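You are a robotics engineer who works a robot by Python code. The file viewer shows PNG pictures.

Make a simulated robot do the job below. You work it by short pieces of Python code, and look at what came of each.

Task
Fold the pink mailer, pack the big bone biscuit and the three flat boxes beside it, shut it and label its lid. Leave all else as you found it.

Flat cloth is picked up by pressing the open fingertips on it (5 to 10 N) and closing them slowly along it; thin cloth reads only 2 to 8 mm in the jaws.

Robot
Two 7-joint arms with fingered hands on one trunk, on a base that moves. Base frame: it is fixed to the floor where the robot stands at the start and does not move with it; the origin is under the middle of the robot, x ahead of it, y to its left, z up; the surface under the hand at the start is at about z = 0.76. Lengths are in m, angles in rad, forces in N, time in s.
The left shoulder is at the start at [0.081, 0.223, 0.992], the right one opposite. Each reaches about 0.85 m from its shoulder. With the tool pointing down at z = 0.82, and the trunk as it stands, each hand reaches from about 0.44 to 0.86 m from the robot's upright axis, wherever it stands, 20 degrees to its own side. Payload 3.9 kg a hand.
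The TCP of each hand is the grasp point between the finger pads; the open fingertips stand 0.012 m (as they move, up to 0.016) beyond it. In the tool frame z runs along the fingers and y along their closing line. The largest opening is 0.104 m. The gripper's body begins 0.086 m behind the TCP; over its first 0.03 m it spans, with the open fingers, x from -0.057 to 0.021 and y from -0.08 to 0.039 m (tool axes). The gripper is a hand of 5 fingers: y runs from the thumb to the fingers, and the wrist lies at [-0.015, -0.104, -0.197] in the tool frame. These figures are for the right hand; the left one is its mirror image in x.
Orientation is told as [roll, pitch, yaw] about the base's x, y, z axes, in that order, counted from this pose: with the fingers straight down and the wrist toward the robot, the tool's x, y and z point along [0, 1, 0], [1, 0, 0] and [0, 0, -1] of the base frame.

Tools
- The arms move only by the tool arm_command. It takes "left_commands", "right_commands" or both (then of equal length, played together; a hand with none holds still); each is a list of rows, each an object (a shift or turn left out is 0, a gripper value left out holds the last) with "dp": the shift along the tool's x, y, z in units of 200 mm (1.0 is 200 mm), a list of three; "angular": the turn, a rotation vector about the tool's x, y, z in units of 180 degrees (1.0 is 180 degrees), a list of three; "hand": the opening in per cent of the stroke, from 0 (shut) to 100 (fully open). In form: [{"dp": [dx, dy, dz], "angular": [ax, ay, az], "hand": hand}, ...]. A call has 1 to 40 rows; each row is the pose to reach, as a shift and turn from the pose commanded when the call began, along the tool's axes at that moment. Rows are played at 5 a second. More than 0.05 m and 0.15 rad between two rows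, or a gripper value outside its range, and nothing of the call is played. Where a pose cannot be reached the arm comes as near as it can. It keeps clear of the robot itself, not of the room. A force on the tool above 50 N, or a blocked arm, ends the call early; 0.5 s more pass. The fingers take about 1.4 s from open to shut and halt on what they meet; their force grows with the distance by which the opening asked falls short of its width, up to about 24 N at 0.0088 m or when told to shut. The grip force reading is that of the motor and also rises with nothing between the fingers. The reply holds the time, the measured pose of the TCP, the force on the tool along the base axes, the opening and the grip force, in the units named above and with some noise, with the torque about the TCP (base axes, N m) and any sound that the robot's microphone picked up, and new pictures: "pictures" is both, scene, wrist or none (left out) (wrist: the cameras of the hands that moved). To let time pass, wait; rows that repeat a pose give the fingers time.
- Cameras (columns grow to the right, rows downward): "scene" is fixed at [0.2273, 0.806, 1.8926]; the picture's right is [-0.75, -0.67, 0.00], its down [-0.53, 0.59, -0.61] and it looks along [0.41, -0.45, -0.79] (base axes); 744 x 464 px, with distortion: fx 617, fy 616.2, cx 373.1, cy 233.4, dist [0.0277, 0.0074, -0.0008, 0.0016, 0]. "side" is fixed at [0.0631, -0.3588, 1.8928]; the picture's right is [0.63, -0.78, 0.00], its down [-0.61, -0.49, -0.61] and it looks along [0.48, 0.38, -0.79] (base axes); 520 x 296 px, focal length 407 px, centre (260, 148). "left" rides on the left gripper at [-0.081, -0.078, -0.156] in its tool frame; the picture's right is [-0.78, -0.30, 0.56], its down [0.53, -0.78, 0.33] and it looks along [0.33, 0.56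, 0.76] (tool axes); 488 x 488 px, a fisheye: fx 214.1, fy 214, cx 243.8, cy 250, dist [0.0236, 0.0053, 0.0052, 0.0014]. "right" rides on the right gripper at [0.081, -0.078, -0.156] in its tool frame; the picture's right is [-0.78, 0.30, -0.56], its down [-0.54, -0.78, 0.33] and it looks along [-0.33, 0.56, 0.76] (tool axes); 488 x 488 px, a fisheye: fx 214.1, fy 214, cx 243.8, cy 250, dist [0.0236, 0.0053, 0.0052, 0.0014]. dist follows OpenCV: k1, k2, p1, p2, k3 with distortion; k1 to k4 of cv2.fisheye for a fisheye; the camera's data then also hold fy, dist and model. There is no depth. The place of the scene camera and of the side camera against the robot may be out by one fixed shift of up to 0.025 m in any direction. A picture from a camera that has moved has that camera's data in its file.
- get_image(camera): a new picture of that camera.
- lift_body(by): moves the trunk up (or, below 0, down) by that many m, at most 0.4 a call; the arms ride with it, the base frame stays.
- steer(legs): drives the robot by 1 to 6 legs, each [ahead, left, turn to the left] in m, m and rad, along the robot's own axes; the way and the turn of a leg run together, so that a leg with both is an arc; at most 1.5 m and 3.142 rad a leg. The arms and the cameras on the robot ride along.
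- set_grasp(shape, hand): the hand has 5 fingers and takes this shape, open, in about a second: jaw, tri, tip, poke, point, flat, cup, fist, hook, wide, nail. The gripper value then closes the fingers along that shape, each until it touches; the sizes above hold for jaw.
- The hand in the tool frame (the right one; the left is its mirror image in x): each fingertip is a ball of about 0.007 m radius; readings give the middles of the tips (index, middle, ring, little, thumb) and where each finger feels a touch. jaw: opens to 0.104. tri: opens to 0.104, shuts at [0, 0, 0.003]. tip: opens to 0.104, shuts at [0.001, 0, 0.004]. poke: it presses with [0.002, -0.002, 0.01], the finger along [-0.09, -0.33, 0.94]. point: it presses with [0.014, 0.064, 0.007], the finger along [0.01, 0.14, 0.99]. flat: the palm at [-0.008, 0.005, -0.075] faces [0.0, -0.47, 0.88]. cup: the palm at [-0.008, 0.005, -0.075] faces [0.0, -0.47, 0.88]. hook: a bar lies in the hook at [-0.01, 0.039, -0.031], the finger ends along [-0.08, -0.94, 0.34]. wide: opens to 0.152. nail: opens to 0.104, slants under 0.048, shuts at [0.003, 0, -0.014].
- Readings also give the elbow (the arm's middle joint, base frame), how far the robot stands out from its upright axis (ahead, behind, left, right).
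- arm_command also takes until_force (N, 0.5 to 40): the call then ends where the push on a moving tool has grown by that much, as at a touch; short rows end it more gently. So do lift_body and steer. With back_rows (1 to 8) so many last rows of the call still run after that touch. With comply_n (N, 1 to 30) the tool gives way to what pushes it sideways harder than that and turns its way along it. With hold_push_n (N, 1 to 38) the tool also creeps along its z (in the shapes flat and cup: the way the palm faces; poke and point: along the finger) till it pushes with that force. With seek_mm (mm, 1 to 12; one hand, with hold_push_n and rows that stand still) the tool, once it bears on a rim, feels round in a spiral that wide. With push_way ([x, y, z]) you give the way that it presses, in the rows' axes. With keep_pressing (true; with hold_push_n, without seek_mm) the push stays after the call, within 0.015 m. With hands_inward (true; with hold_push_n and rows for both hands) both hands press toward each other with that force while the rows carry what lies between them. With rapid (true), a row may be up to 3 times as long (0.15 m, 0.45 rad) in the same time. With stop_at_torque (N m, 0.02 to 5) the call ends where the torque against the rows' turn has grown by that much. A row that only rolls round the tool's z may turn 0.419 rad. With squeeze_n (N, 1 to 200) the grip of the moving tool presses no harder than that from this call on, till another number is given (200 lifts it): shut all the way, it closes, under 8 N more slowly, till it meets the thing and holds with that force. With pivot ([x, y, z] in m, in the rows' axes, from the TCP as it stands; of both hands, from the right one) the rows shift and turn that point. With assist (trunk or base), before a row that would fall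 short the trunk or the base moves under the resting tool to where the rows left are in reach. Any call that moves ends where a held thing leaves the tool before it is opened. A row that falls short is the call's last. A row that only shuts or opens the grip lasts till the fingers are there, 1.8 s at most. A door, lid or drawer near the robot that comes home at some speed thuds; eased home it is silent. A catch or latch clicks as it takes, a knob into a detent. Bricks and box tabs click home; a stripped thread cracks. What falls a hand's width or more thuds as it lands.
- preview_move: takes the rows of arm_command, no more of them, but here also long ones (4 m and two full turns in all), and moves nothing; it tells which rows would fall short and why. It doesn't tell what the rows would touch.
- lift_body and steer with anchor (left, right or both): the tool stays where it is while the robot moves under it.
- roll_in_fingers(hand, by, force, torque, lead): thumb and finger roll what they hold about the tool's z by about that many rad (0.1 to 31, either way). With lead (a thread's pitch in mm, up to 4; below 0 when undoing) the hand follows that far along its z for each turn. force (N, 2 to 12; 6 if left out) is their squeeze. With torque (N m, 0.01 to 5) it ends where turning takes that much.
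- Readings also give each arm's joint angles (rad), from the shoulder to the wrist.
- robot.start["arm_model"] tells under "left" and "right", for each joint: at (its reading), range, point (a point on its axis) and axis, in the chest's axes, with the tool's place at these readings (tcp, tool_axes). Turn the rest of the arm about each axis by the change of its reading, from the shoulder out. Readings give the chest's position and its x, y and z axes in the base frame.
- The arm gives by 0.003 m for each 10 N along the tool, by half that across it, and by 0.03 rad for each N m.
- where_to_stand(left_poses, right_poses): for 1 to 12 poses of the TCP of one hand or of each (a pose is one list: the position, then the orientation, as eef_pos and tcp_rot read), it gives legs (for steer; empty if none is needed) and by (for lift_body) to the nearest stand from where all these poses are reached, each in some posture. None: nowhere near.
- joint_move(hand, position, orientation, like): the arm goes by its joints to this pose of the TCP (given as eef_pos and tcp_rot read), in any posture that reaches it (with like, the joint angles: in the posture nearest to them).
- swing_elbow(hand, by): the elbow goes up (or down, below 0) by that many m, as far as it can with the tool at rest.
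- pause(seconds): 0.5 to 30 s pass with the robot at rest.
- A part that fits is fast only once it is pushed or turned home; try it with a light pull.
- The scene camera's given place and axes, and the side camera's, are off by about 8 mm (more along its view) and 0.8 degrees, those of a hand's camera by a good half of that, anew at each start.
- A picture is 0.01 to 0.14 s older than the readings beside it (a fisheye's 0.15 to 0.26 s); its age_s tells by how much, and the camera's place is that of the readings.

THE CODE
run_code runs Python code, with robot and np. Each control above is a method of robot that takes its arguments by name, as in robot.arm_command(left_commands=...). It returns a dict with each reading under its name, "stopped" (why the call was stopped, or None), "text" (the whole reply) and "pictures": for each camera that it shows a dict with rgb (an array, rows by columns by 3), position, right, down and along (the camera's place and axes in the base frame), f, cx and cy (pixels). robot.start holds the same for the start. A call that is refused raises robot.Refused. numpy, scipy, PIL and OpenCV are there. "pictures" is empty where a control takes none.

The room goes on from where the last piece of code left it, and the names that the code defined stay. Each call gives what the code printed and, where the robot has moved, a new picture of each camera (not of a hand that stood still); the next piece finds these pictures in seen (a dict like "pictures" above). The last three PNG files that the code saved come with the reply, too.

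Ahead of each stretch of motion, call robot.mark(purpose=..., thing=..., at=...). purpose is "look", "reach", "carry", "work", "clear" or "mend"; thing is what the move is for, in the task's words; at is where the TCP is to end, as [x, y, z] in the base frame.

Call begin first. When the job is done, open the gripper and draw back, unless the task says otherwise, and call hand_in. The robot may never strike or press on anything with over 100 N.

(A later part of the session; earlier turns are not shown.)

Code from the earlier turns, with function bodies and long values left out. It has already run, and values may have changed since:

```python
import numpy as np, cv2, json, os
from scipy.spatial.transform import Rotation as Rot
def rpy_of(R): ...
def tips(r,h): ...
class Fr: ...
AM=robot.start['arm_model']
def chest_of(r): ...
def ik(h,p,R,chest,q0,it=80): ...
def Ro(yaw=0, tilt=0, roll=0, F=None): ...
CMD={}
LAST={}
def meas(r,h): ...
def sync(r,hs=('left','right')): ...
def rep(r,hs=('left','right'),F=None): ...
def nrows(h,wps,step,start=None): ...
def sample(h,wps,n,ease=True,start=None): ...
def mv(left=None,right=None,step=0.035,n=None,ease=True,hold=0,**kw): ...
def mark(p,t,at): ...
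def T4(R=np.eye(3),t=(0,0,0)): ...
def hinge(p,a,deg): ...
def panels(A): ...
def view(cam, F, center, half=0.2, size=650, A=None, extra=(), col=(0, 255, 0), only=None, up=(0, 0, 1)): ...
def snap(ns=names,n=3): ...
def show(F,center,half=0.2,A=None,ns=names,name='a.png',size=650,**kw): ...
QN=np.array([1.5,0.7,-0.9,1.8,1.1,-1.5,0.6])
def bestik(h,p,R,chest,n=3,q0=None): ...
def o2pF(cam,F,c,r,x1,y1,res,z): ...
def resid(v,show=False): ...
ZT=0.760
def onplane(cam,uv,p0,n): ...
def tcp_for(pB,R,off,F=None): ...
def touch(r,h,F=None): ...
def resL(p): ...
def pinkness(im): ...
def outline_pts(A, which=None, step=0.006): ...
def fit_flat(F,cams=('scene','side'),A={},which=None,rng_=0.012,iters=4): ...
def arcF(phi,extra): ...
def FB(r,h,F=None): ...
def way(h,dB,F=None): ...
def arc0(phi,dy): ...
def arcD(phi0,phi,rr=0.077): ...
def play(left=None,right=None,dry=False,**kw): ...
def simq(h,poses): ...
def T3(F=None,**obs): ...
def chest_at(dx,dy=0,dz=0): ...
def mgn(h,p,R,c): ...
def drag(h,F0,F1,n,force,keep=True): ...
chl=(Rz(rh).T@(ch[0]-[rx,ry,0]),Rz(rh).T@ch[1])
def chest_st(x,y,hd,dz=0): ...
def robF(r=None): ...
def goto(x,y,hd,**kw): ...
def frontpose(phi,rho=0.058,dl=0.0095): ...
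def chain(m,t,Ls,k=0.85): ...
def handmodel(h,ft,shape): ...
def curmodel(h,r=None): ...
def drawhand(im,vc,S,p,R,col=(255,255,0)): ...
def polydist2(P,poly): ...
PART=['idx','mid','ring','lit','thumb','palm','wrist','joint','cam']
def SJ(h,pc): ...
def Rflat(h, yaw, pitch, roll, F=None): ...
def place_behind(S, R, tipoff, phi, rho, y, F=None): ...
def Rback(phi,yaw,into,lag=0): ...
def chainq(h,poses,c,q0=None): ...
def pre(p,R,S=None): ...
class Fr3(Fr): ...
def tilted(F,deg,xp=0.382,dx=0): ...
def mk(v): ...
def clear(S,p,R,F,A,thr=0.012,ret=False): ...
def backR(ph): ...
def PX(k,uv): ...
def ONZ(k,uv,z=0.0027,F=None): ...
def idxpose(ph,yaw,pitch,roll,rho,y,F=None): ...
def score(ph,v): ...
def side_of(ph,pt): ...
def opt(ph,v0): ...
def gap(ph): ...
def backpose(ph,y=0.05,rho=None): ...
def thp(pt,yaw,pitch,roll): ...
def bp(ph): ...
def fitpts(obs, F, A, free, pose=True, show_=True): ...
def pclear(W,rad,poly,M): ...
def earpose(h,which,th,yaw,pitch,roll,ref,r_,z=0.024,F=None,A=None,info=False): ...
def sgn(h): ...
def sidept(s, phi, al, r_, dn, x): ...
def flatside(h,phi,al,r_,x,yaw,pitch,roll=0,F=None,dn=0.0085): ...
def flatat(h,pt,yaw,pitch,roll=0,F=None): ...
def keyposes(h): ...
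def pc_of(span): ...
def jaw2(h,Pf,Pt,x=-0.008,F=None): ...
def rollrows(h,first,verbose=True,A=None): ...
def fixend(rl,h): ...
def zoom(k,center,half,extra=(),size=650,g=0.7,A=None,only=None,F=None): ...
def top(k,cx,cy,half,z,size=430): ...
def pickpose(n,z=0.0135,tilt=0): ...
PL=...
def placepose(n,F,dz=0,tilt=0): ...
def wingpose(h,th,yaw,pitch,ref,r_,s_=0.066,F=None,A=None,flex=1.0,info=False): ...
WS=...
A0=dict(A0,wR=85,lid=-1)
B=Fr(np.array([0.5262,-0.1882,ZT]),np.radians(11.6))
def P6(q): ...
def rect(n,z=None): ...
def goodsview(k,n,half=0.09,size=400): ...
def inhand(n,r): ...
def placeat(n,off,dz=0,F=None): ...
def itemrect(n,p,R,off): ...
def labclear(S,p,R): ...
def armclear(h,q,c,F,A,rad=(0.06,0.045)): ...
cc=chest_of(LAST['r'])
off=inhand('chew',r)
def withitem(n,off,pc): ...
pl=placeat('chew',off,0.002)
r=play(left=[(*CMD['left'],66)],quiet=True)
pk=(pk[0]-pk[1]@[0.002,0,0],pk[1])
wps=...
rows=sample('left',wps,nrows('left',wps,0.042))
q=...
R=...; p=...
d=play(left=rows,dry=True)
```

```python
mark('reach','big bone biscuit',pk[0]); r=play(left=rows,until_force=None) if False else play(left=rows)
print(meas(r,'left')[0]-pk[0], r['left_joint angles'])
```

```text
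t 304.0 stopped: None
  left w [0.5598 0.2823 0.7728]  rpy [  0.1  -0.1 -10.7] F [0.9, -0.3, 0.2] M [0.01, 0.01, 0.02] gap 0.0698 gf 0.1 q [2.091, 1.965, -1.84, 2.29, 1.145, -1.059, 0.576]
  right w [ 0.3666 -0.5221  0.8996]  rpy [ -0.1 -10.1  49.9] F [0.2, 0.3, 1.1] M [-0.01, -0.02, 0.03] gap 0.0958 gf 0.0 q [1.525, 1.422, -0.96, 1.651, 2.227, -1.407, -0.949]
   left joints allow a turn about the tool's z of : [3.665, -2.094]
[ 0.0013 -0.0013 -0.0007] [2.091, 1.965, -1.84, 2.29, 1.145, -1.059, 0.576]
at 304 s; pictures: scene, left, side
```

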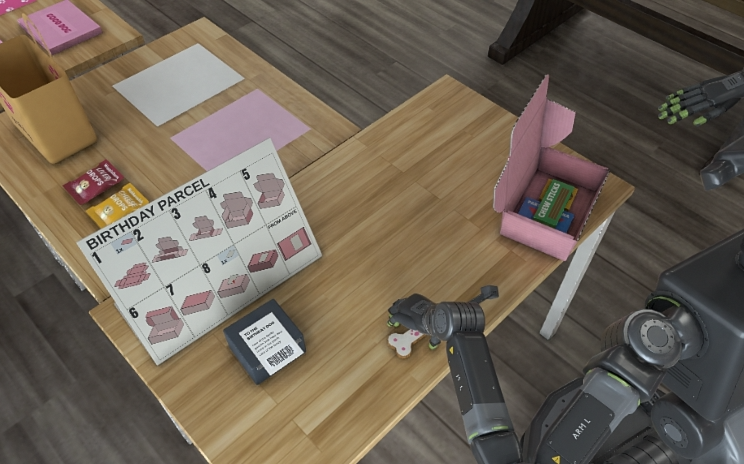

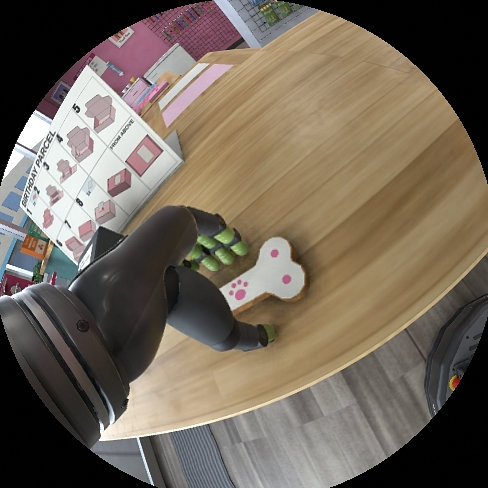

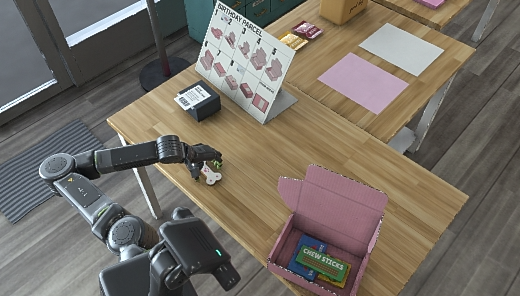

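```python
p,R=CMD['left']
r=play(left=[(p,R,0)],squeeze_n=9); print(r['left_touch'], r['left_finger_gap'], r['left_finger_force'])
```

```text
t 306.7 stopped: None
  left w [0.5598 0.2824 0.7726]  rpy [  0.1  -0.1 -10.7] F [0.0, 0.2, -0.3] M [-0.01, -0.01, 0.01] gap 0.0198 gf 8.9 q [2.089, 1.965, -1.841, 2.29, 1.145, -1.059, 0.574]
  right w [ 0.3666 -0.5221  0.8996]  rpy [ -0.1 -10.1  49.9] F [-0.6, 0.0, 0.2] M [0.0, 0.0, -0.01] gap 0.0958 gf 0.1 q [1.525, 1.422, -0.96, 1.651, 2.227, -1.407, -0.949]
   left_mean force : [-0.1, 0.02, 0.13]
   left_touch : [[-0.0057, 0.0119, 0.0039], [0.0113, 0.0108, 0.0044], [0.0268, 0.0107, 0.0012], None, [0.0005, -0.0166, 0.0027]]
   right_mean force : [0.07, 0.09, -0.14]
   left joints allow a turn about the tool's z of : [3.665, -2.094]
[[-0.0057, 0.0119, 0.0039], [0.0113, 0.0108, 0.0044], [0.0268, 0.0107, 0.0012], None, [0.0005, -0.0166, 0.0027]] 0.0198 8.9
at 307 s; pictures: scene, left, side
```

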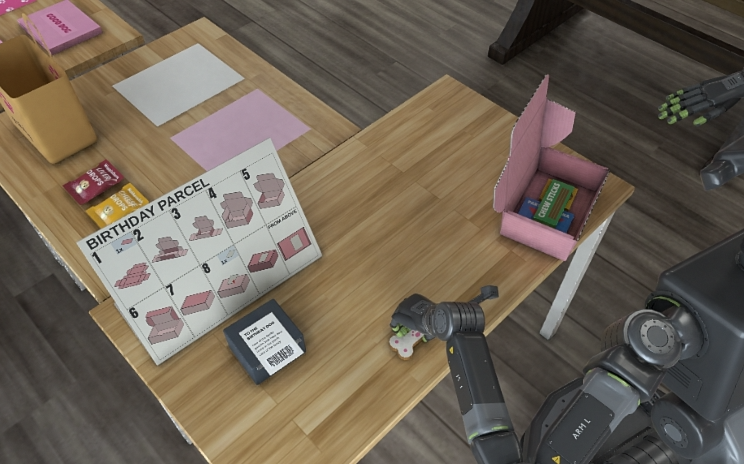

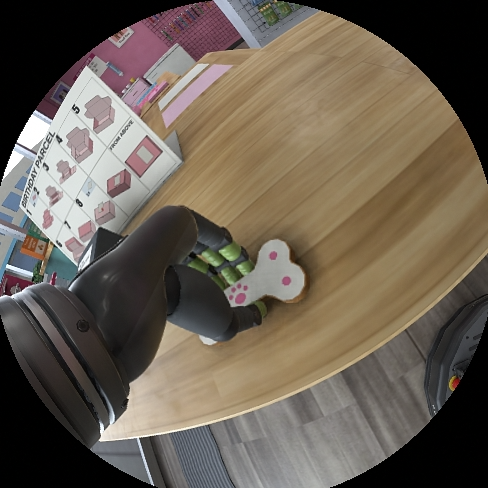

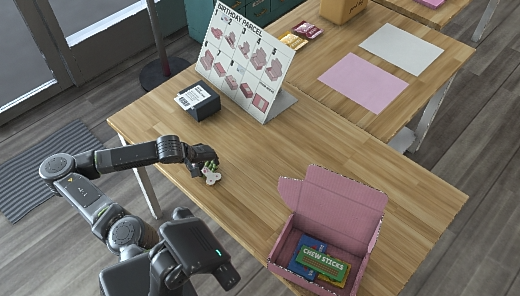

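```python
off=inhand('bone',r); print(off)
PL['bone']=((0.003,-0.009),0,0.0295)
pl=placeat('bone',off,0.002); print(B.l(pl[0]))
p0,R0=CMD['left']
wps=[(p0+[0,0,0.05],R0,None),(B.w([0.10,0.34,0.115]),Ro(-28,0,0,B),None),(B.w([0.008,0.20,0.138]),Ro(-32,0,0,B),None),(B.w([-0.008,0.07,0.135]),Ro(-13,0,0,B),None),(pl[0]+[0,0,0.075],pl[1],None),(pl[0],pl[1],None)]
rows=sample('left',wps,21)
S=withitem('bone',off,20)
for p,R,h in rows: print(np.round(B.l(p),3), np.round(np.degrees(rpy_of(R)),1), clear(S,p,R,B,A0))
d=play(left=rows,dry=True)
```

```text
[ 0.009  -0.0027  0.0126]
[ 0.0057 -0.018   0.0469]
[0.127 0.456 0.037] [0. 0. 0.] 
[0.126 0.455 0.066] [ 0.   0.  -0.6] 
[0.123 0.438 0.084] [ 0.   0.  -4.9] 
[0.115 0.403 0.099] [ 0.   0.  -9.2] 
[0.106 0.363 0.11 ] [  0.    0.  -13.5] 
[0.097 0.33  0.117] [  0.    0.  -16.7] 
[0.08  0.302 0.124] [  0.    0.  -17.5] 
[0.057 0.275 0.13 ] [  0.    0.  -18.3] 
[0.033 0.248 0.135] [  0.    0.  -19.1] 
[0.015 0.219 0.137] [  0.    0.  -19.9] 
[0.006 0.187 0.138] [  0.    0.  -18.5] 
[0.    0.152 0.138] [  0.    0.  -13.6] 
[-0.004  0.117  0.137] [ 0.   0.  -8.6] 
[-0.007  0.083  0.136] [ 0.   0.  -3.7] 
[-0.008  0.054  0.134] [0.  0.  2.1] 
[-0.003  0.022  0.132] [0.  0.  8.6] 
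[ 0.002 -0.005  0.128] [ 0.   0.  15.1] 
[ 0.006 -0.018  0.123] [ 0.   0.  21.6] 
[ 0.006 -0.018  0.102] [ 0.   0.  22.3] 
[ 0.006 -0.018  0.068] [ 0.   0.  22.3] 
[ 0.006 -0.018  0.047] [ 0.   0.  22.3] 
PREVIEW 21 rows: every row is in reach
left fingertips at the last pose, as now bent (base frame): [[0.554, -0.207, 0.802], [0.55, -0.191, 0.802], [0.546, -0.174, 0.806], [0.54, -0.161, 0.818], [0.516, -0.21, 0.803]]
at 307 s; pictures: scene, side
```

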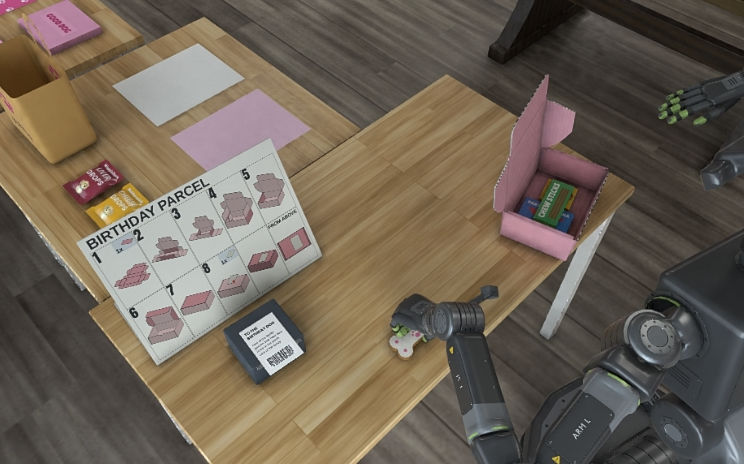

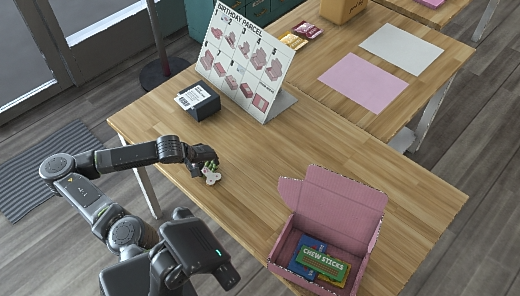

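```python
R0=np.array([[0,1,0],[1,0,0],[0,0,-1.]])
print(np.degrees(rpy_of(CMD['left'][1])), np.degrees(rpy_of(meas(LAST['r'],'left')[1])))
pl=placeat('bone',off,0.002); print(B.l(pl[0]),np.degrees(rpy_of(pl[1])))
pa,Ra=CMD['left']
wps=[(pa+[0,0,0.05],Ra,None),(B.w([0.10,0.34,0.115]),Ro(-28,0,0,B),None),(B.w([0.008,0.20,0.138]),Ro(-32,0,0,B),None),(B.w([-0.008,0.07,0.135]),Ro(-13,0,0,B),None),(pl[0]+[0,0,0.075],pl[1],None),(pl[0],pl[1],None)]
rows=sample('left',wps,20)
S=withitem('bone',off,20)
for p,R,h in rows: print(np.round(B.l(p),3), np.round(np.degrees(rpy_of(R)),1), clear(S,p,R,B,A0))
d=play(left=rows,dry=True)
```

```text
[  0.    0.  -10.7] [  0.0573  -0.0573 -10.7143]
[ 0.0057 -0.018   0.0469] [ 0.   0.  11.6]
[0.127 0.456 0.037] [  0.    0.  -10.7] 
[0.126 0.455 0.066] [  0.    0.  -10.9] 
[0.123 0.438 0.084] [  0.    0.  -12.4] 
[0.115 0.403 0.099] [  0.    0.  -13.9] 
[0.106 0.363 0.11 ] [  0.    0.  -15.4] 
[0.097 0.33  0.117] [  0.    0.  -16.7] 
[0.08  0.302 0.124] [  0.    0.  -17.5] 
[0.057 0.275 0.13 ] [  0.    0.  -18.3] 
[0.033 0.248 0.135] [  0.    0.  -19.1] 
[0.015 0.219 0.137] [  0.    0.  -19.9] 
[0.006 0.188 0.138] [  0.    0.  -18.5] 
[0.    0.154 0.138] [  0.    0.  -13.6] 
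[-0.004  0.12   0.137] [ 0.   0.  -8.6] 
[-0.007  0.085  0.136] [ 0.   0.  -3.7] 
[-0.007  0.049  0.134] [0.  0.  1.3] 
[0.    0.006 0.13 ] [0.  0.  6.2] 
[ 0.006 -0.018  0.123] [ 0.   0.  11.1] 
[ 0.006 -0.018  0.102] [ 0.   0.  11.6] 
[ 0.006 -0.018  0.068] [ 0.   0.  11.6] 
[ 0.006 -0.018  0.047] [ 0.   0.  11.6] 
PREVIEW 20 rows: every row is in reach
left fingertips at the last pose, as now bent (base frame): [[0.554, -0.207, 0.802], [0.55, -0.191, 0.802], [0.546, -0.174, 0.806], [0.54, -0.161, 0.818], [0.516, -0.21, 0.803]]
at 307 s; pictures: scene, side
```

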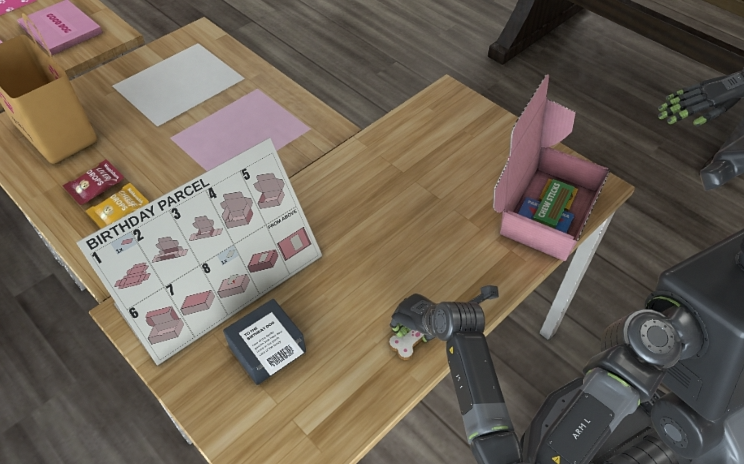

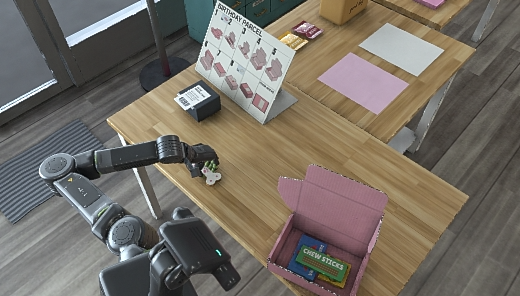

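```python
mark('carry','big bone biscuit',pl[0]); r=play(left=rows,F=B); print(r['left_touch'])
```

```text
t 311.7 stopped: None
  left w [ 0.5372 -0.2062  0.8059] ('B', array([ 0.0072, -0.0198,  0.0459])) rpy [-0.1  0.1 11.6] F [-0.2, -0.1, 0.0] M [0.0, 0.0, 0.03] gap 0.0188 gf 9.2 q [2.059, 0.124, -1.766, 1.742, 1.227, -1.719, 2.136]
  right w [ 0.3671 -0.5238  0.899 ] ('B', array([-0.2233, -0.2968,  0.139 ])) rpy [ -0.1 -10.2  49.9] F [-0.8, -0.5, 1.0] M [-0.02, 0.02, 0.01] gap 0.0958 gf 0.0 q [1.564, 1.429, -0.993, 1.66, 2.232, -1.403, -0.946]
   left_touch : [[-0.0063, 0.0115, 0.0046], [0.0104, 0.011, 0.0041], [0.0266, 0.0106, 0.0008], None, [0.0008, -0.0158, 0.0031]]
   left joints allow a turn about the tool's z of : [4.363, -1.396]
[[-0.0063, 0.0115, 0.0046], [0.0104, 0.011, 0.0041], [0.0266, 0.0106, 0.0008], None, [0.0008, -0.0158, 0.0031]]
at 312 s; pictures: scene, left, side
```

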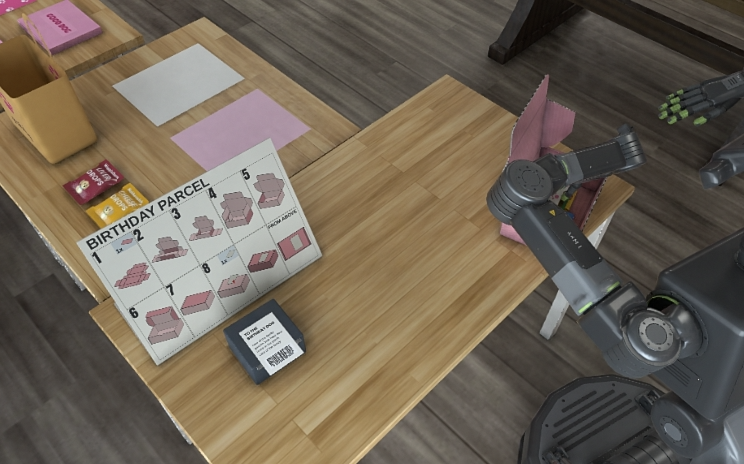

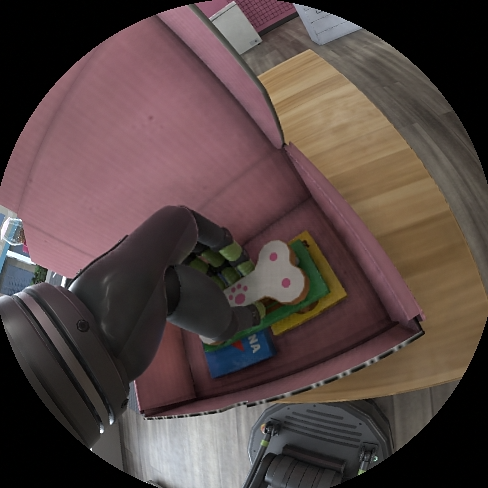

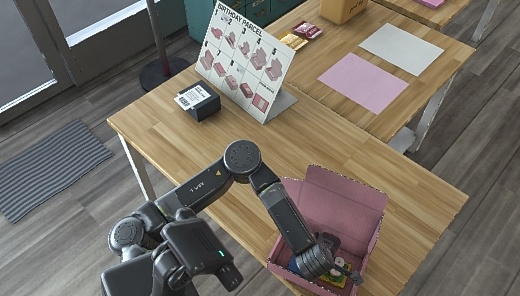

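```python
p,R=CMD['left']
r=play(left=[(p+[0,0,-0.003],R,None),(p+[0,0,-0.005],R,None)],until_force=1.5,F=B); print(r['left_touch'])
```

```text
t 312.5 stopped: None
  left w [ 0.5376 -0.2054  0.8013] ('B', array([ 0.0077, -0.0191,  0.0413])) rpy [-0.1  0.1 11.6] F [-0.1, -0.8, -0.3] M [-0.02, 0.01, 0.02] gap 0.0188 gf 9.2 q [2.051, 0.124, -1.773, 1.742, 1.218, -1.716, 2.142]
  right w [ 0.3672 -0.5237  0.899 ] ('B', array([-0.2232, -0.2967,  0.139 ])) rpy [ -0.1 -10.2  49.9] F [-0.8, 0.7, 0.4] M [0.02, 0.01, -0.03] gap 0.0958 gf 0.1 q [1.564, 1.429, -0.993, 1.66, 2.232, -1.403, -0.946]
   left_touch : [[-0.0059, 0.0101, 0.0041], [0.0111, 0.011, 0.0043], [0.0264, 0.0102, 0.0012], None, [-0.0002, -0.0157, 0.0027]]
   left joints allow a turn about the tool's z of : [4.538, -1.396]
[[-0.0059, 0.0101, 0.0041], [0.0111, 0.011, 0.0043], [0.0264, 0.0102, 0.0012], None, [-0.0002, -0.0157, 0.0027]]
at 313 s; pictures: scene, left, side
```

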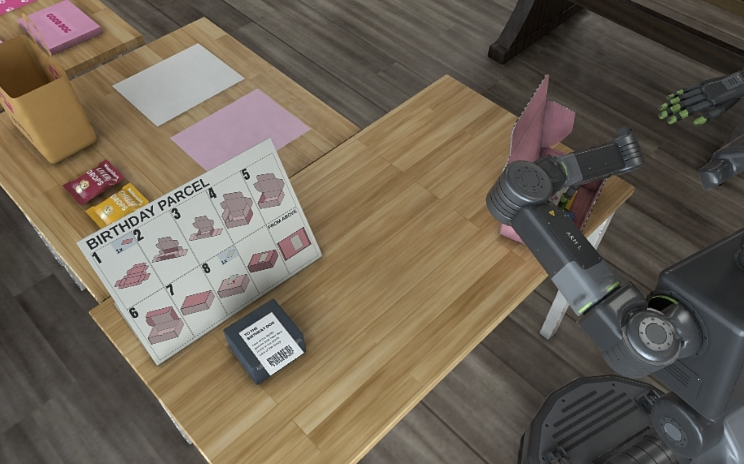

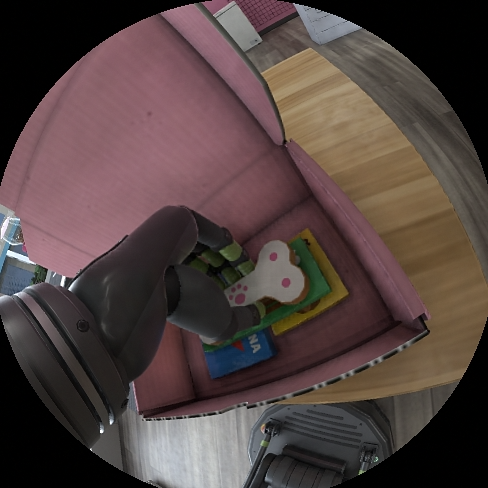

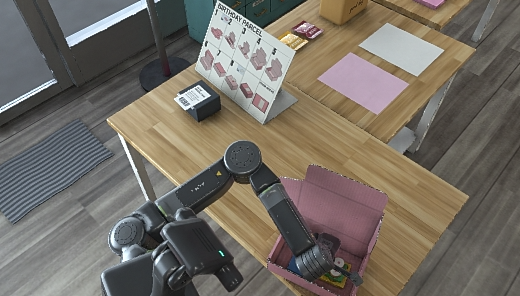

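```python
p,R=CMD['left']
r=play(left=[(p+[0,0,-0.002*k],R,None) for k in (1,2,3,4)],until_force=1.5,F=B); print(r['left_touch'])
```

```text
t 313.5 stopped: stopped in row 3 (left hand): the force on the tool changed by as much as was asked; the commanded pose now lies on the row's line, as far along as the tool got
  left w [ 0.5374 -0.2051  0.8008] ('B', array([ 0.0076, -0.0188,  0.0408])) rpy [-0.1  0.1 11.6] F [0.7, -0.4, 0.6] M [0.03, 0.01, -0.01] gap 0.0188 gf 9.2 q [2.047, 0.124, -1.772, 1.744, 1.216, -1.717, 2.142]
  right w [ 0.3673 -0.5237  0.8988] ('B', array([-0.2231, -0.2967,  0.1388])) rpy [ -0.1 -10.2  49.9] F [0.0, 1.6, -0.2] M [0.02, 0.01, -0.02] gap 0.0958 gf 0.1 q [1.562, 1.428, -0.993, 1.658, 2.232, -1.403, -0.946]
   left_touch : [[-0.0058, 0.0116, 0.0056], [0.0107, 0.0109, 0.0039], [0.0265, 0.0102, 0.0012], None, [-0.0002, -0.0166, 0.0039]]
   left joints allow a turn about the tool's z of : [4.538, -1.396]
   stopped in row 3 (left hand) : the force on the tool changed by as much as was asked; the commanded pose now lies on the row's line, as far along as the tool got
[[-0.0058, 0.0116, 0.0056], [0.0107, 0.0109, 0.0039], [0.0265, 0.0102, 0.0012], None, [-0.0002, -0.0166, 0.0039]]
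at 314 s; pictures: scene, side
```

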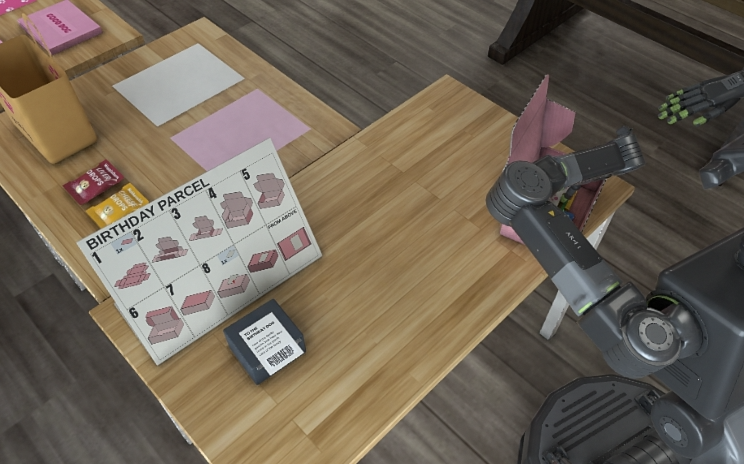

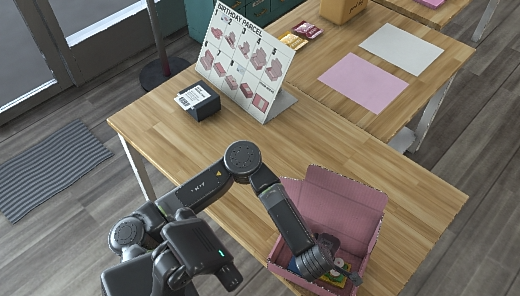

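```python
print(PART)
print(chl, QN)
print(np.array(AM['left']['range']))
r=LAST['r']; print(B.l(np.array([0.0545,-0.0178,0.76])))
```

```text
['idx', 'mid', 'ring', 'lit', 'thumb', 'palm', 'wrist', 'joint', 'cam']
(array([ 0.0497, -0.0014,  1.    ]), array([[ 0.9672, -0.0016,  0.2539],
       [ 0.0015,  1.    ,  0.0004],
       [-0.2539,  0.    ,  0.9672]])) [ 1.5  0.7 -0.9  1.8  1.1 -1.5  0.6]
[[-1.1519  2.9671]
 [-0.4014  2.5656]
 [-2.5656  2.5656]
 [ 0.0349  2.5133]
 [-2.8623  2.8623]
 [-2.0071  2.0071]
 [-3.002   3.002 ]]
[-0.4278  0.2618  0.    ]
at 314 s; pictures: none, as the robot has not moved
```

```python
cc=chest_of(LAST['r'])
def holder(F,x=-0.045,z=0.058,tilt=20,roll=0):
    R=Ro(90,tilt,0,F); R=Rot.from_rotvec(F.R@[0,1,0]*np.radians(-roll)).as_matrix()@R
    return F.w([x,-0.12,z]),R
def tuckpt(lid_abs,tt,d,y=0,b=86,out=0):
    # lid_abs: lid direction from +x (deg), tt: tuck angle; returns point on tuck midplane (out>0: on outer side)
    hb=np.array([0.0785+0.0785*np.cos(np.radians(b)),0.0014+0.0785*np.sin(np.radians(b))]); a=np.radians(lid_abs); t=np.radians(lid_abs+tt)
    q=hb+0.153*np.array([np.cos(a),np.sin(a)])+d*np.array([np.cos(t),np.sin(t)])+out*np.array([np.sin(t),-np.cos(t)])
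    return np.array([q[0],y,q[1]])
for tl,rl in ((20,0),(20,15),(30,20),(35,0)):
    print('holder now',tl,rl,mgn('right',*holder(B,tilt=tl,roll=rl),cc), clear(SJ('right',55),*holder(B,tilt=tl,roll=rl),B,A0,0.02))
for (bx,by,bw) in ((0.58,-0.19,-15),(0.60,-0.20,-18),(0.62,-0.20,-18),(0.60,-0.20,-5),(0.60,-0.20,-28)):
    F=Fr([bx,by,ZT],np.radians(bw)); print('---',bx,by,bw, F.l([0.0545,-0.0178,0.76]).round(2))
    print(' holder',mgn('right',*holder(F),cc),mgn('right',*holder(F,roll=15),cc))
    ps=[wingpose('left',th,yw,22,ref,rr,F=F) for th,yw,ref,rr in WS[::2]]
    print(' wing',chainq('left',ps,cc))
    ps=[(F.w(tuckpt(85,tt,0.045,0.03)),Ro(0,tl,0,F)) for tt,tl in ((0,15),(20,48),(50,70),(100,80))]
    print(' tuck',chainq('left',ps,cc))
    for h in ('left','right'):
        ps=[]
        for la,tt,pt in ((85,85,55),(110,90,50),(135,95,35),(155,100,25),(165,100,20)):
            q=tuckpt(la,tt,0.025,0.0,out=0.009); ps.append(flatat(h,q,-25,pt,0,F))
        print(' close',h,chainq(h,ps,cc))
```

```text
holder now 20 0 0.30/0.92 iR:lit+16
holder now 20 15 0.41/0.89 f:idx+19 iR:lit+20
holder now 30 20 0.34/0.86 f:idx+16 oR:thumb+17 iR:ring+20
holder now 35 0 0.19/0.88 feR:thumb+19 oR:thumb+16 iR:lit+12
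--- 0.58 -0.19 -15 [-0.55  0.03  0.  ]
 holder 0.63/0.86 0.75/0.85
 wing (['0.38/0.94', '0.50/0.93', '0.69/0.92', '0.76/0.92', '0.65/0.92'], array([ 1.35,  1.03, -0.83,  1.87,  1.71, -1.07, -0.33]))
 tuck (['0.47/1.09', '0.30/1.03', '0.33/0.93'], array([ 1.63,  0.46, -1.6 ,  2.05, -0.68, -1.68,  1.55]))
 close left (['0.50/1.14', '0.16/1.11', 'X40', 'X69'], array([ 1.96,  0.53, -1.84,  2.51,  0.51, -1.59,  1.83]))
 close right (['0.53/1.14', '0.20/1.10', 'X23', 'X55'], array([ 1.83,  0.65, -1.73,  2.51,  0.48, -1.41,  1.55]))
--- 0.6 -0.2 -18 [-0.58  0.    0.  ]
 holder 0.65/0.86 0.78/0.85
 wing (['0.21/0.97', '0.37/0.93', '0.58/0.92', '0.76/0.91', '0.81/0.91'], array([ 1.37,  0.92, -0.81,  1.7 ,  1.73, -1.14, -0.46]))
 tuck (['0.56/1.06', '0.45/1.01', '0.46/0.93'], array([ 1.61,  0.47, -1.57,  1.98, -0.68, -1.54,  1.6 ]))
 close left (['0.52/1.14', '0.22/1.10', 'X5', 'X35'], array([ 1.86,  0.65, -1.75,  2.51,  0.49, -1.46,  1.63]))
 close right (['0.53/1.14', '0.27/1.10', '0.03/1.04', 'X9'], array([ 1.85,  0.61, -1.73,  2.51,  0.5 , -1.42,  1.59]))
--- 0.62 -0.2 -18 [-0.59 -0.    0.  ]
 holder 0.64/0.87 0.80/0.86
 wing (['X13', '0.31/0.94', '0.54/0.92', '0.72/0.91', '0.84/0.91'], array([ 1.39,  0.88, -0.81,  1.61,  1.74, -1.17, -0.51]))
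 tuck (['0.61/1.05', '0.53/0.99', '0.53/0.92'], array([ 1.59,  0.49, -1.53,  1.92, -0.69, -1.47,  1.62]))
 close left (['0.52/1.13', '0.27/1.09', '0.04/1.04', 'X5'], array([ 1.82,  0.7 , -1.71,  2.51,  0.49, -1.4 ,  1.55]))
 close right (['0.53/1.13', '0.33/1.09', '0.10/1.04', '0.05/0.99'], array([ 1.84,  0.6 , -1.71,  2.46,  0.51, -1.38,  1.54]))
--- 0.6 -0.2 -5 [-0.56  0.13  0.  ]
 holder 0.45/0.89 0.58/0.87
 wing (['0.54/0.92', '0.65/0.91', '0.79/0.91', '0.60/0.92', '0.51/0.92'], array([ 1.31,  1.04, -0.8 ,  2.  ,  1.48, -1.04, -0.02]))
 tuck (['0.36/1.12', '0.14/1.07', '0.16/0.95'], array([ 1.7 ,  0.36, -1.67,  1.92, -0.62, -1.85,  1.53]))
 close left (['0.48/1.15', '0.29/1.14', '0.09/1.10', '0.06/1.07'], array([ 2.11,  0.26, -1.91,  2.46,  0.68, -1.65,  2.11]))
 close right (['0.55/1.12', '0.29/1.06', '0.06/1.00', '0.01/0.96'], array([ 1.67,  0.92, -1.54,  2.5 ,  0.62, -1.04,  1.11]))
--- 0.6 -0.2 -28 [-0.57 -0.1   0.  ]
 holder 0.73/0.85 0.57/0.86
 wing (['X56', 'X12', 'X1214', 'X1211', 'X1152'], array([ 2.91, -0.4 , -1.33,  0.03,  1.15, -1.94, -2.84]))
 tuck (['0.66/1.02', '0.52/0.96', '0.53/0.90'], array([ 1.49,  0.55, -1.42,  1.99, -0.74, -1.26,  1.64]))
 close left (['0.54/1.12', '0.23/1.07', 'X2', 'X34'], array([ 1.7 ,  0.92, -1.59,  2.51,  0.54, -1.16,  1.26]))
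 close right (['0.50/1.15', '0.30/1.13', '0.09/1.09', '0.05/1.05'], array([ 2.04,  0.32, -1.87,  2.46,  0.61, -1.6 ,  1.96]))
at 314 s; pictures: none, as the robot has not moved
```

```python
B2=Fr([0.597,-0.20,ZT],np.radians(-13))
for yw,pt in ((0,55),(-15,55),(-20,60)):
    ps=[flatat('left',tuckpt(la,tt,0.03,0.0,out=0.009),yw,pt,0,B2) for la,tt in ((85,85),(110,90),(135,95),(155,100),(168,98))]
    print(' close',yw,pt,chainq('left',ps,cc))
for th,yw,ref,rr in WS+[(138,-62,1,0.054),(145,-60,1,0.055)]:
    p,R,inf=wingpose('left',th,yw,22,ref,rr,F=B2,info=True); print(th,B2.l(p).round(3),p.round(3),inf,mgn('left',p,R,cc))
pw,Rw=wingpose('left',-13,-87,22,0,0.054,F=B2)
print(np.degrees(rpy_of(Rw)))
```

```text
close 0 55 (['0.39/1.18', '0.45/1.17', '0.51/1.15', '0.47/1.13'], array([ 2.28,  0.26, -1.71,  2.04,  1.62, -1.46,  1.88]))
 close -15 55 (['0.43/1.16', '0.49/1.15', '0.44/1.13', '0.39/1.11'], array([ 2.23,  0.39, -1.67,  2.12,  1.57, -1.43,  1.59]))
 close -20 60 (['0.40/1.16', '0.47/1.15', '0.51/1.13', '0.46/1.11'], array([ 2.22,  0.43, -1.65,  2.06,  1.67, -1.43,  1.4 ]))
-15 [0.134 0.246 0.092] [0.783 0.01  0.852] idx r0.070 s0.073 dl0.014 | lid:idx+47 0.28/0.98
0 [0.116 0.251 0.094] [0.767 0.019 0.854] idx r0.071 s0.073 dl0.009 | lid:idx+46 0.34/0.96
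12 [0.092 0.252 0.096] [0.743 0.025 0.856] idx r0.054 s0.066 dl0.009 | lid:mid+40 0.39/0.95
24 [0.072 0.251 0.095] [0.723 0.028 0.855] idx r0.054 s0.066 dl0.009 | lid:mid+35 0.44/0.93
40 [0.057 0.246 0.095] [0.708 0.027 0.855] idx r0.055 s0.066 dl0.009 | lid:mid+30 0.49/0.92
56 [0.042 0.238 0.096] [0.691 0.022 0.856] idx r0.057 s0.066 dl0.009 | lid:mid+28 0.56/0.91
72 [0.026 0.226 0.099] [0.673 0.015 0.859] idx r0.064 s0.066 dl0.009 | lid:ring+29 0.64/0.90
88 [0.01  0.212 0.103] [0.654 0.004 0.863] mid r0.049 s0.066 dl0.009 | lid:ring+29 0.72/0.90
103 [0.003 0.196 0.105] [ 0.644 -0.01   0.865] mid r0.051 s0.066 dl0.009 | lid:ring+27 0.79/0.90
116 [-0.     0.181  0.106] [ 0.637 -0.024  0.866] mid r0.052 s0.066 dl0.009 | lid:ring+25 0.72/0.90
128 [0.    0.167 0.106] [ 0.635 -0.037  0.866] mid r0.053 s0.066 dl0.009 | lid:ring+22 0.68/0.90
138 [0.003 0.157 0.105] [ 0.635 -0.048  0.865] mid r0.054 s0.066 dl0.009 | lid:lit+17 0.66/0.90
145 [0.003 0.15  0.105] [ 0.634 -0.055  0.865] ring r0.032 s0.071 dl0.010 | lid:lit+14 0.64/0.90
[   0.   -15.7 -100. ]
at 314 s; pictures: none, as the robot has not moved
```

```python
p,R=CMD['left']
mark('clear','big bone biscuit',p+[0,0,0.003])
r=play(left=[(p+[0,0,0.001],R,58),(p+[0,0,0.003],R,58),(p+[0,0,0.003],R,58)],F=B,squeeze_n=200)
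ph,Rh=holder(B,roll=15)
mark('reach','right wall of the pink mailer',ph)
r=robot.set_grasp(shape='jaw',hand='right'); sync(r,('right',)); rep(r,F=B)
pa,Ra=CMD['left']
pwait=np.array([0.765,0.085,0.885]); Rwait=Ro(-92,15,0)
wl=[(pa+[0,0,0.08],Ra,None),(B.w([-0.008,0.07,0.135]),Ro(-13,0,0,B),None),(B.w([0.005,0.19,0.137]),Ro(-34,3,0,B),None),(B.w([0.10,0.30,0.132]),Ro(-68,10,0,B),100),(pwait,Rwait,None)]
rl=sample('left',wl,20)
wr=[(B.w([-0.10,-0.20,0.135]),Ro(72,16,0,B),50),(ph+Rh@[0,0,-0.065],Rh,None),(ph,Rh,None)]
rr=sample('right',wr,16); rr=[(*CMD['right'],50)]*4+rr
for a,b in zip(rl,rr): print(np.round(B.l(a[0]),3), clear(SJ('left',60),a[0],a[1],B,A0),'|',np.round(B.l(b[0]),3), clear(SJ('right',50),b[0],b[1],B,A0))
d=play(left=rl,right=rr,dry=True)
```

```text
t 315.5 stopped: None
  left w [ 0.5359 -0.2064  0.8021] ('B', array([ 0.0058, -0.0198,  0.0421])) rpy [-0.1  0.1 11.6] F [-0.6, -0.3, 0.9] M [-0.01, -0.01, -0.01] gap 0.0619 gf 0.1 q [2.051, 0.124, -1.768, 1.742, 1.218, -1.719, 2.138]
  right w [ 0.3671 -0.5237  0.899 ] ('B', array([-0.2233, -0.2967,  0.139 ])) rpy [ -0.1 -10.2  49.9] F [0.9, -0.5, 0.3] M [0.0, 0.01, 0.04] gap 0.0958 gf 0.1 q [1.564, 1.429, -0.993, 1.658, 2.232, -1.403, -0.946]
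   left joints allow a turn about the tool's z of : [4.538, -1.396]
t 316.4 stopped: None
  left w [ 0.5358 -0.2064  0.8021] ('B', array([ 0.0057, -0.0198,  0.0421])) rpy [-0.1  0.1 11.6] F [-0.6, -0.1, 0.2] M [0.03, 0.01, -0.02] gap 0.0619 gf 0.0 q [2.051, 0.124, -1.77, 1.742, 1.218, -1.719, 2.138]
  right w [ 0.3671 -0.5238  0.8989] ('B', array([-0.2233, -0.2968,  0.1389])) rpy [ -0.1 -10.2  49.9] F [-0.4, -0.5, 0.6] M [-0.02, 0.0, 0.0] gap 0.0975 gf 0.1 q [1.564, 1.429, -0.993, 1.658, 2.234, -1.403, -0.946]
[ 0.006 -0.02   0.071]  | [-0.223 -0.297  0.139] 
[ 0.006 -0.02   0.11 ]  | [-0.223 -0.297  0.139] 
[ 0.005 -0.016  0.125]  | [-0.223 -0.297  0.139] 
[-0.002  0.018  0.132]  | [-0.223 -0.297  0.139] 
[-0.008  0.063  0.135]  | [-0.21  -0.288  0.139] 
[-0.006  0.1    0.136]  | [-0.189 -0.274  0.139] 
[-0.003  0.138  0.137]  | [-0.169 -0.26   0.138] 
[0.002 0.173 0.137]  | [-0.15  -0.246  0.138] 
[0.009 0.204 0.137]  | [-0.134 -0.233  0.137] 
[0.023 0.235 0.136]  | [-0.119 -0.22   0.136] 
[0.043 0.264 0.135]  | [-0.107 -0.208  0.136] 
[0.065 0.287 0.134]  | [-0.096 -0.195  0.135] 
[0.088 0.299 0.133]  | [-0.087 -0.183  0.133] 
[0.109 0.298 0.132]  | [-0.079 -0.171  0.13 ] 
[0.134 0.292 0.13 ]  | [-0.072 -0.16   0.126] 
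[0.164 0.284 0.129]  | [-0.065 -0.149  0.121] 
[0.199 0.271 0.128]  | [-0.059 -0.139  0.114] 
[0.236 0.253 0.127]  | [-0.052 -0.13   0.095] 
[0.27  0.232 0.126]  | [-0.048 -0.123  0.071] 
[0.289 0.22  0.125]  | [-0.045 -0.12   0.058] 
PREVIEW 20 rows: left hand would fall short: row 10 (row 10: joint 4 at its end (1 is at the shoulder); short by 0.035 m and 0.122 rad; another posture of the arm reaches the last pose; with assist the robot looks for a place from which the rows are in reach)
left fingertips at the last pose, as now bent (base frame): [[0.759, 0.05, 0.893], [0.775, 0.049, 0.893], [0.792, 0.049, 0.897], [0.807, 0.05, 0.91], [0.767, 0.122, 0.874]]
right fingertips at the last pose, as now bent (base frame): [[0.484, -0.26, 0.834], [0.5, -0.255, 0.838], [0.515, -0.252, 0.848], [0.529, -0.261, 0.866], [0.517, -0.364, 0.797]]
at 317 s; pictures: scene, left, side
```

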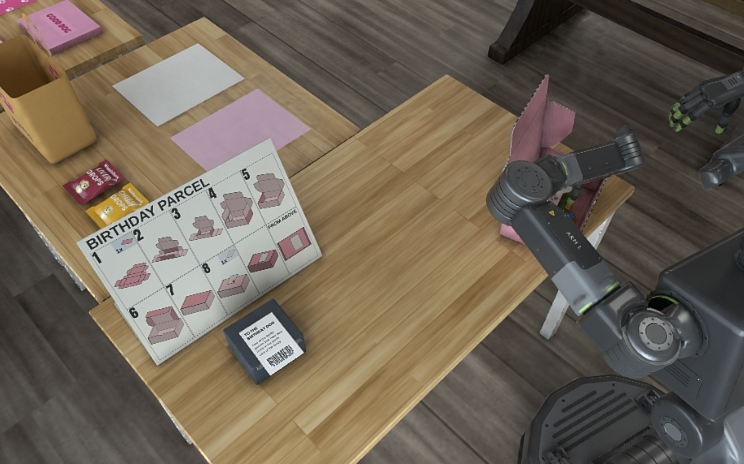

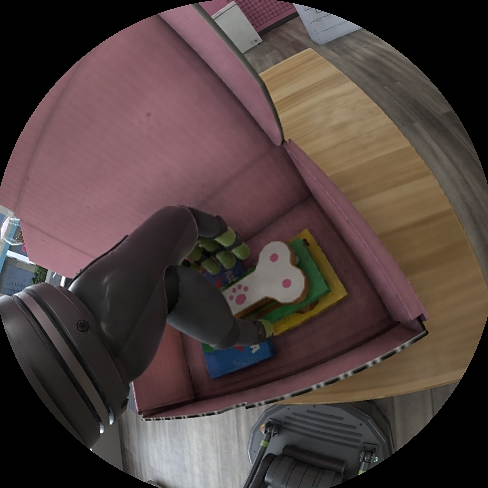

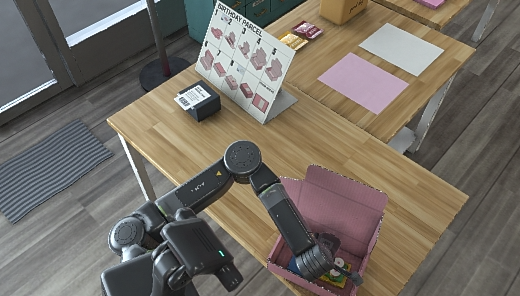

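```python
wl=[(pa+[0,0,0.08],Ra,None),(B.w([-0.008,0.07,0.135]),Ro(-13,0,0,B),None),(B.w([0.008,0.19,0.137]),Ro(-32,0,0,B),None),(B.w([0.075,0.27,0.134]),Ro(-40,0,0,B),None),(B.w([0.17,0.285,0.13]),Ro(-68,5,0,B),100),(pwait,Rwait,None)]
rl=sample('left',wl,20)
for a,b in zip(rl,rr): print(np.round(B.l(a[0]),3), np.degrees(rpy_of(a[1])).round(0), clear(SJ('left',100 if a[2] else 60),a[0],a[1],B,A0,0.025))
d=play(left=rl,right=rr,dry=True)
```

```text
[ 0.006 -0.02   0.074] [-0.  0. 12.] b:mid+21 lid:mid+19
[ 0.006 -0.02   0.114] [-0.  0. 12.] lid:mid+24
[ 0.004 -0.011  0.127] [-0.  0.  9.] 
[-0.005  0.033  0.133] [-0.  0.  3.] 
[-0.007  0.078  0.135] [ 0.  0. -3.] 
[-0.003  0.117  0.136] [ 0.  0. -9.] 
[0.002 0.157 0.137] [  0.   0. -15.] 
[0.009 0.194 0.137] [  0.   0. -21.] wL:ring+23
[0.03  0.231 0.136] [  0.   0. -24.] wL:mid+22
[0.06  0.261 0.135] [  0.   0. -27.] 
[0.086 0.274 0.134] [ -0.  -1. -32.] 
[0.11  0.282 0.132] [ -0.  -2. -39.] 
[0.136 0.287 0.131] [ -0.  -3. -46.] 
[0.161 0.286 0.13 ] [ -0.  -5. -54.] 
[0.186 0.281 0.129] [ -0.  -6. -61.] 
[0.21  0.273 0.128] [ -1.  -8. -68.] 
[0.234 0.261 0.127] [ -1. -10. -75.] 
[0.258 0.246 0.126] [ -1. -12. -83.] 
[0.278 0.229 0.125] [ -0. -14. -89.] 
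[0.289 0.22  0.125] [  0. -15. -92.] 
PREVIEW 20 rows: every row is in reach
left fingertips at the last pose, as now bent (base frame): [[0.759, 0.05, 0.893], [0.775, 0.049, 0.893], [0.792, 0.049, 0.897], [0.807, 0.05, 0.91], [0.767, 0.122, 0.874]]
right fingertips at the last pose, as now bent (base frame): [[0.484, -0.26, 0.834], [0.5, -0.255, 0.838], [0.515, -0.252, 0.848], [0.529, -0.261, 0.866], [0.517, -0.364, 0.797]]
at 317 s; pictures: scene, side
```

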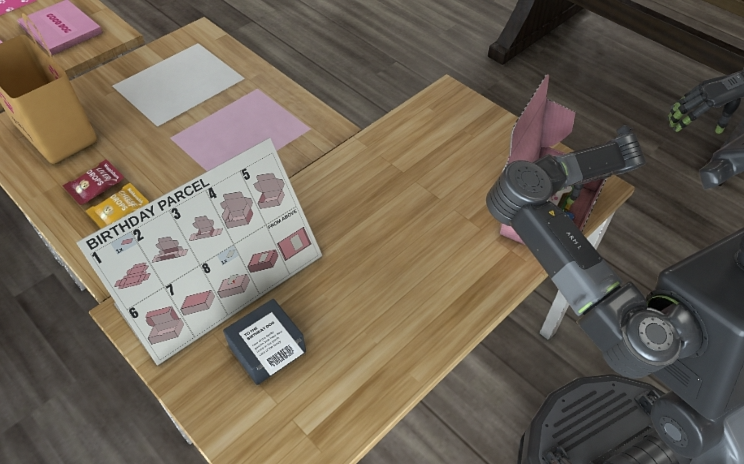

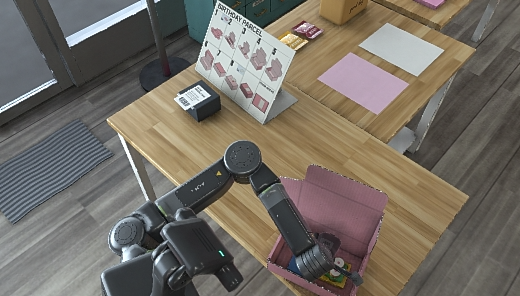

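```python
mark('reach','right wall and left wing of the pink mailer',ph)
r=play(left=rl,right=rr,F=B); print(B.l(ph), tips(r,'right') if 'tips' in globals() else '')
```

```text
t 322.0 stopped: None
  left w [0.7654 0.0857 0.8874] ('B', array([0.2894, 0.2202, 0.1274])) rpy [ -0.2 -15.  -91.9] F [-0.2, 0.8, 0.4] M [0.03, 0.01, 0.02] gap 0.1008 gf 0.0 q [1.92, 0.892, -1.501, 0.894, 2.386, -1.422, -1.262]
  right w [ 0.5073 -0.3137  0.818 ] ('B', array([-0.0437, -0.1191,  0.058 ])) rpy [-16.  -19.1 107.1] F [0.5, -0.3, 0.0] M [0.02, 0.0, -0.02] gap 0.0522 gf 0.1 q [1.454, 0.7, -1.009, 1.381, 2.213, -1.55, -1.587]
   left joints allow a turn about the tool's z of : [0.349, -3.665]
   right joints allow a turn about the tool's z of : [4.189, -1.745]
[-0.045 -0.12   0.058] [[ 0.4924 -0.2832  0.8233]
 [ 0.5096 -0.2798  0.828 ]
 [ 0.5235 -0.2776  0.8363]
 [ 0.5356 -0.2776  0.852 ]
 [ 0.5171 -0.3429  0.8039]]
at 322 s; pictures: scene, right, left, side
```

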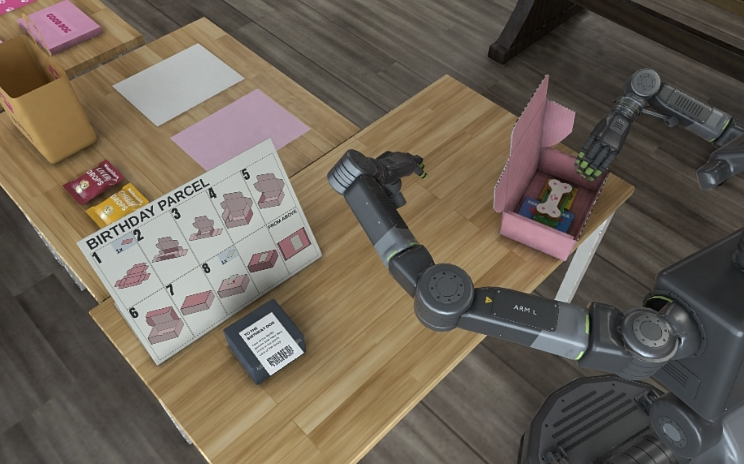

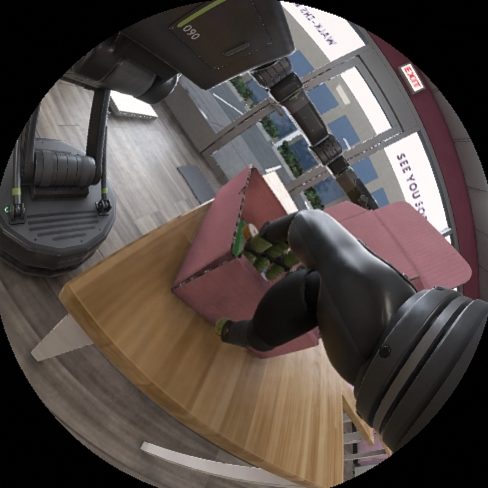

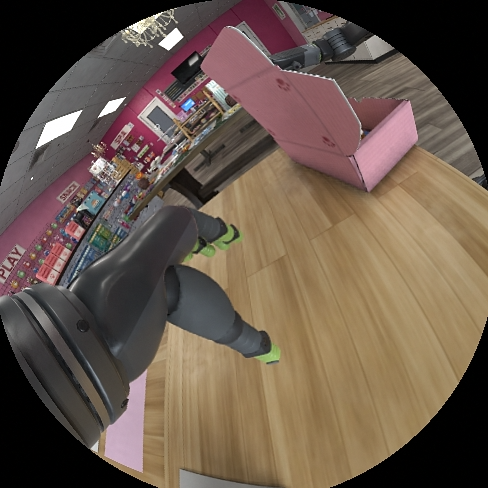

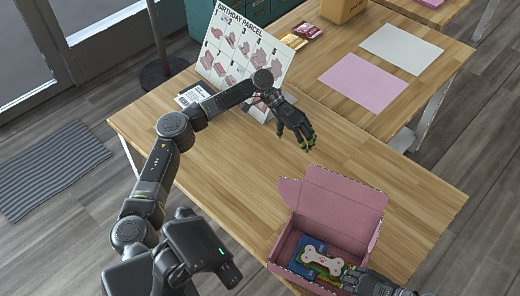

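```python
p,R=CMD['right']
r=play(right=[(p,R,0)],F=B,squeeze_n=200); print(touch(r,'right',B))
```

```text
t 324.1 stopped: None
  left w [0.7656 0.0859 0.8871] ('B', array([0.2896, 0.2204, 0.1271])) rpy [ -0.2 -15.  -91.9] F [-0.7, 0.2, 0.1] M [-0.02, -0.02, 0.0] gap 0.1011 gf 0.1 q [1.918, 0.89, -1.501, 0.89, 2.386, -1.422, -1.264]
  right w [ 0.5075 -0.3124  0.818 ] ('B', array([-0.0433, -0.1179,  0.058 ])) rpy [-16.  -19.  107.2] F [-0.2, 2.3, 1.5] M [-0.19, -0.08, 0.07] gap 0.003 gf 24.4 q [1.456, 0.7, -1.009, 1.384, 2.211, -1.55, -1.587]
   left_mean force : [0.08, -0.05, -0.11]
   right_mean force : [-0.1, 0.37, 0.49]
   right_touch : [[0.0072, 0.0036, 0.0031], [-0.0108, 0.0039, 0.0019], [-0.0278, 0.0053, -0.0004], [-0.0422, 0.0065, -0.0112], [0.0004, -0.0083, 0.0056]]
   right joints allow a turn about the tool's z of : [4.189, -1.745]
[[-0.0498, -0.1135, 0.0545], [-0.0328, -0.1135, 0.0604], [-0.017, -0.1129, 0.0674], [-0.0059, -0.1154, 0.0813], [-0.0415, -0.1238, 0.0501]]
at 324 s; pictures: scene, right, side
```

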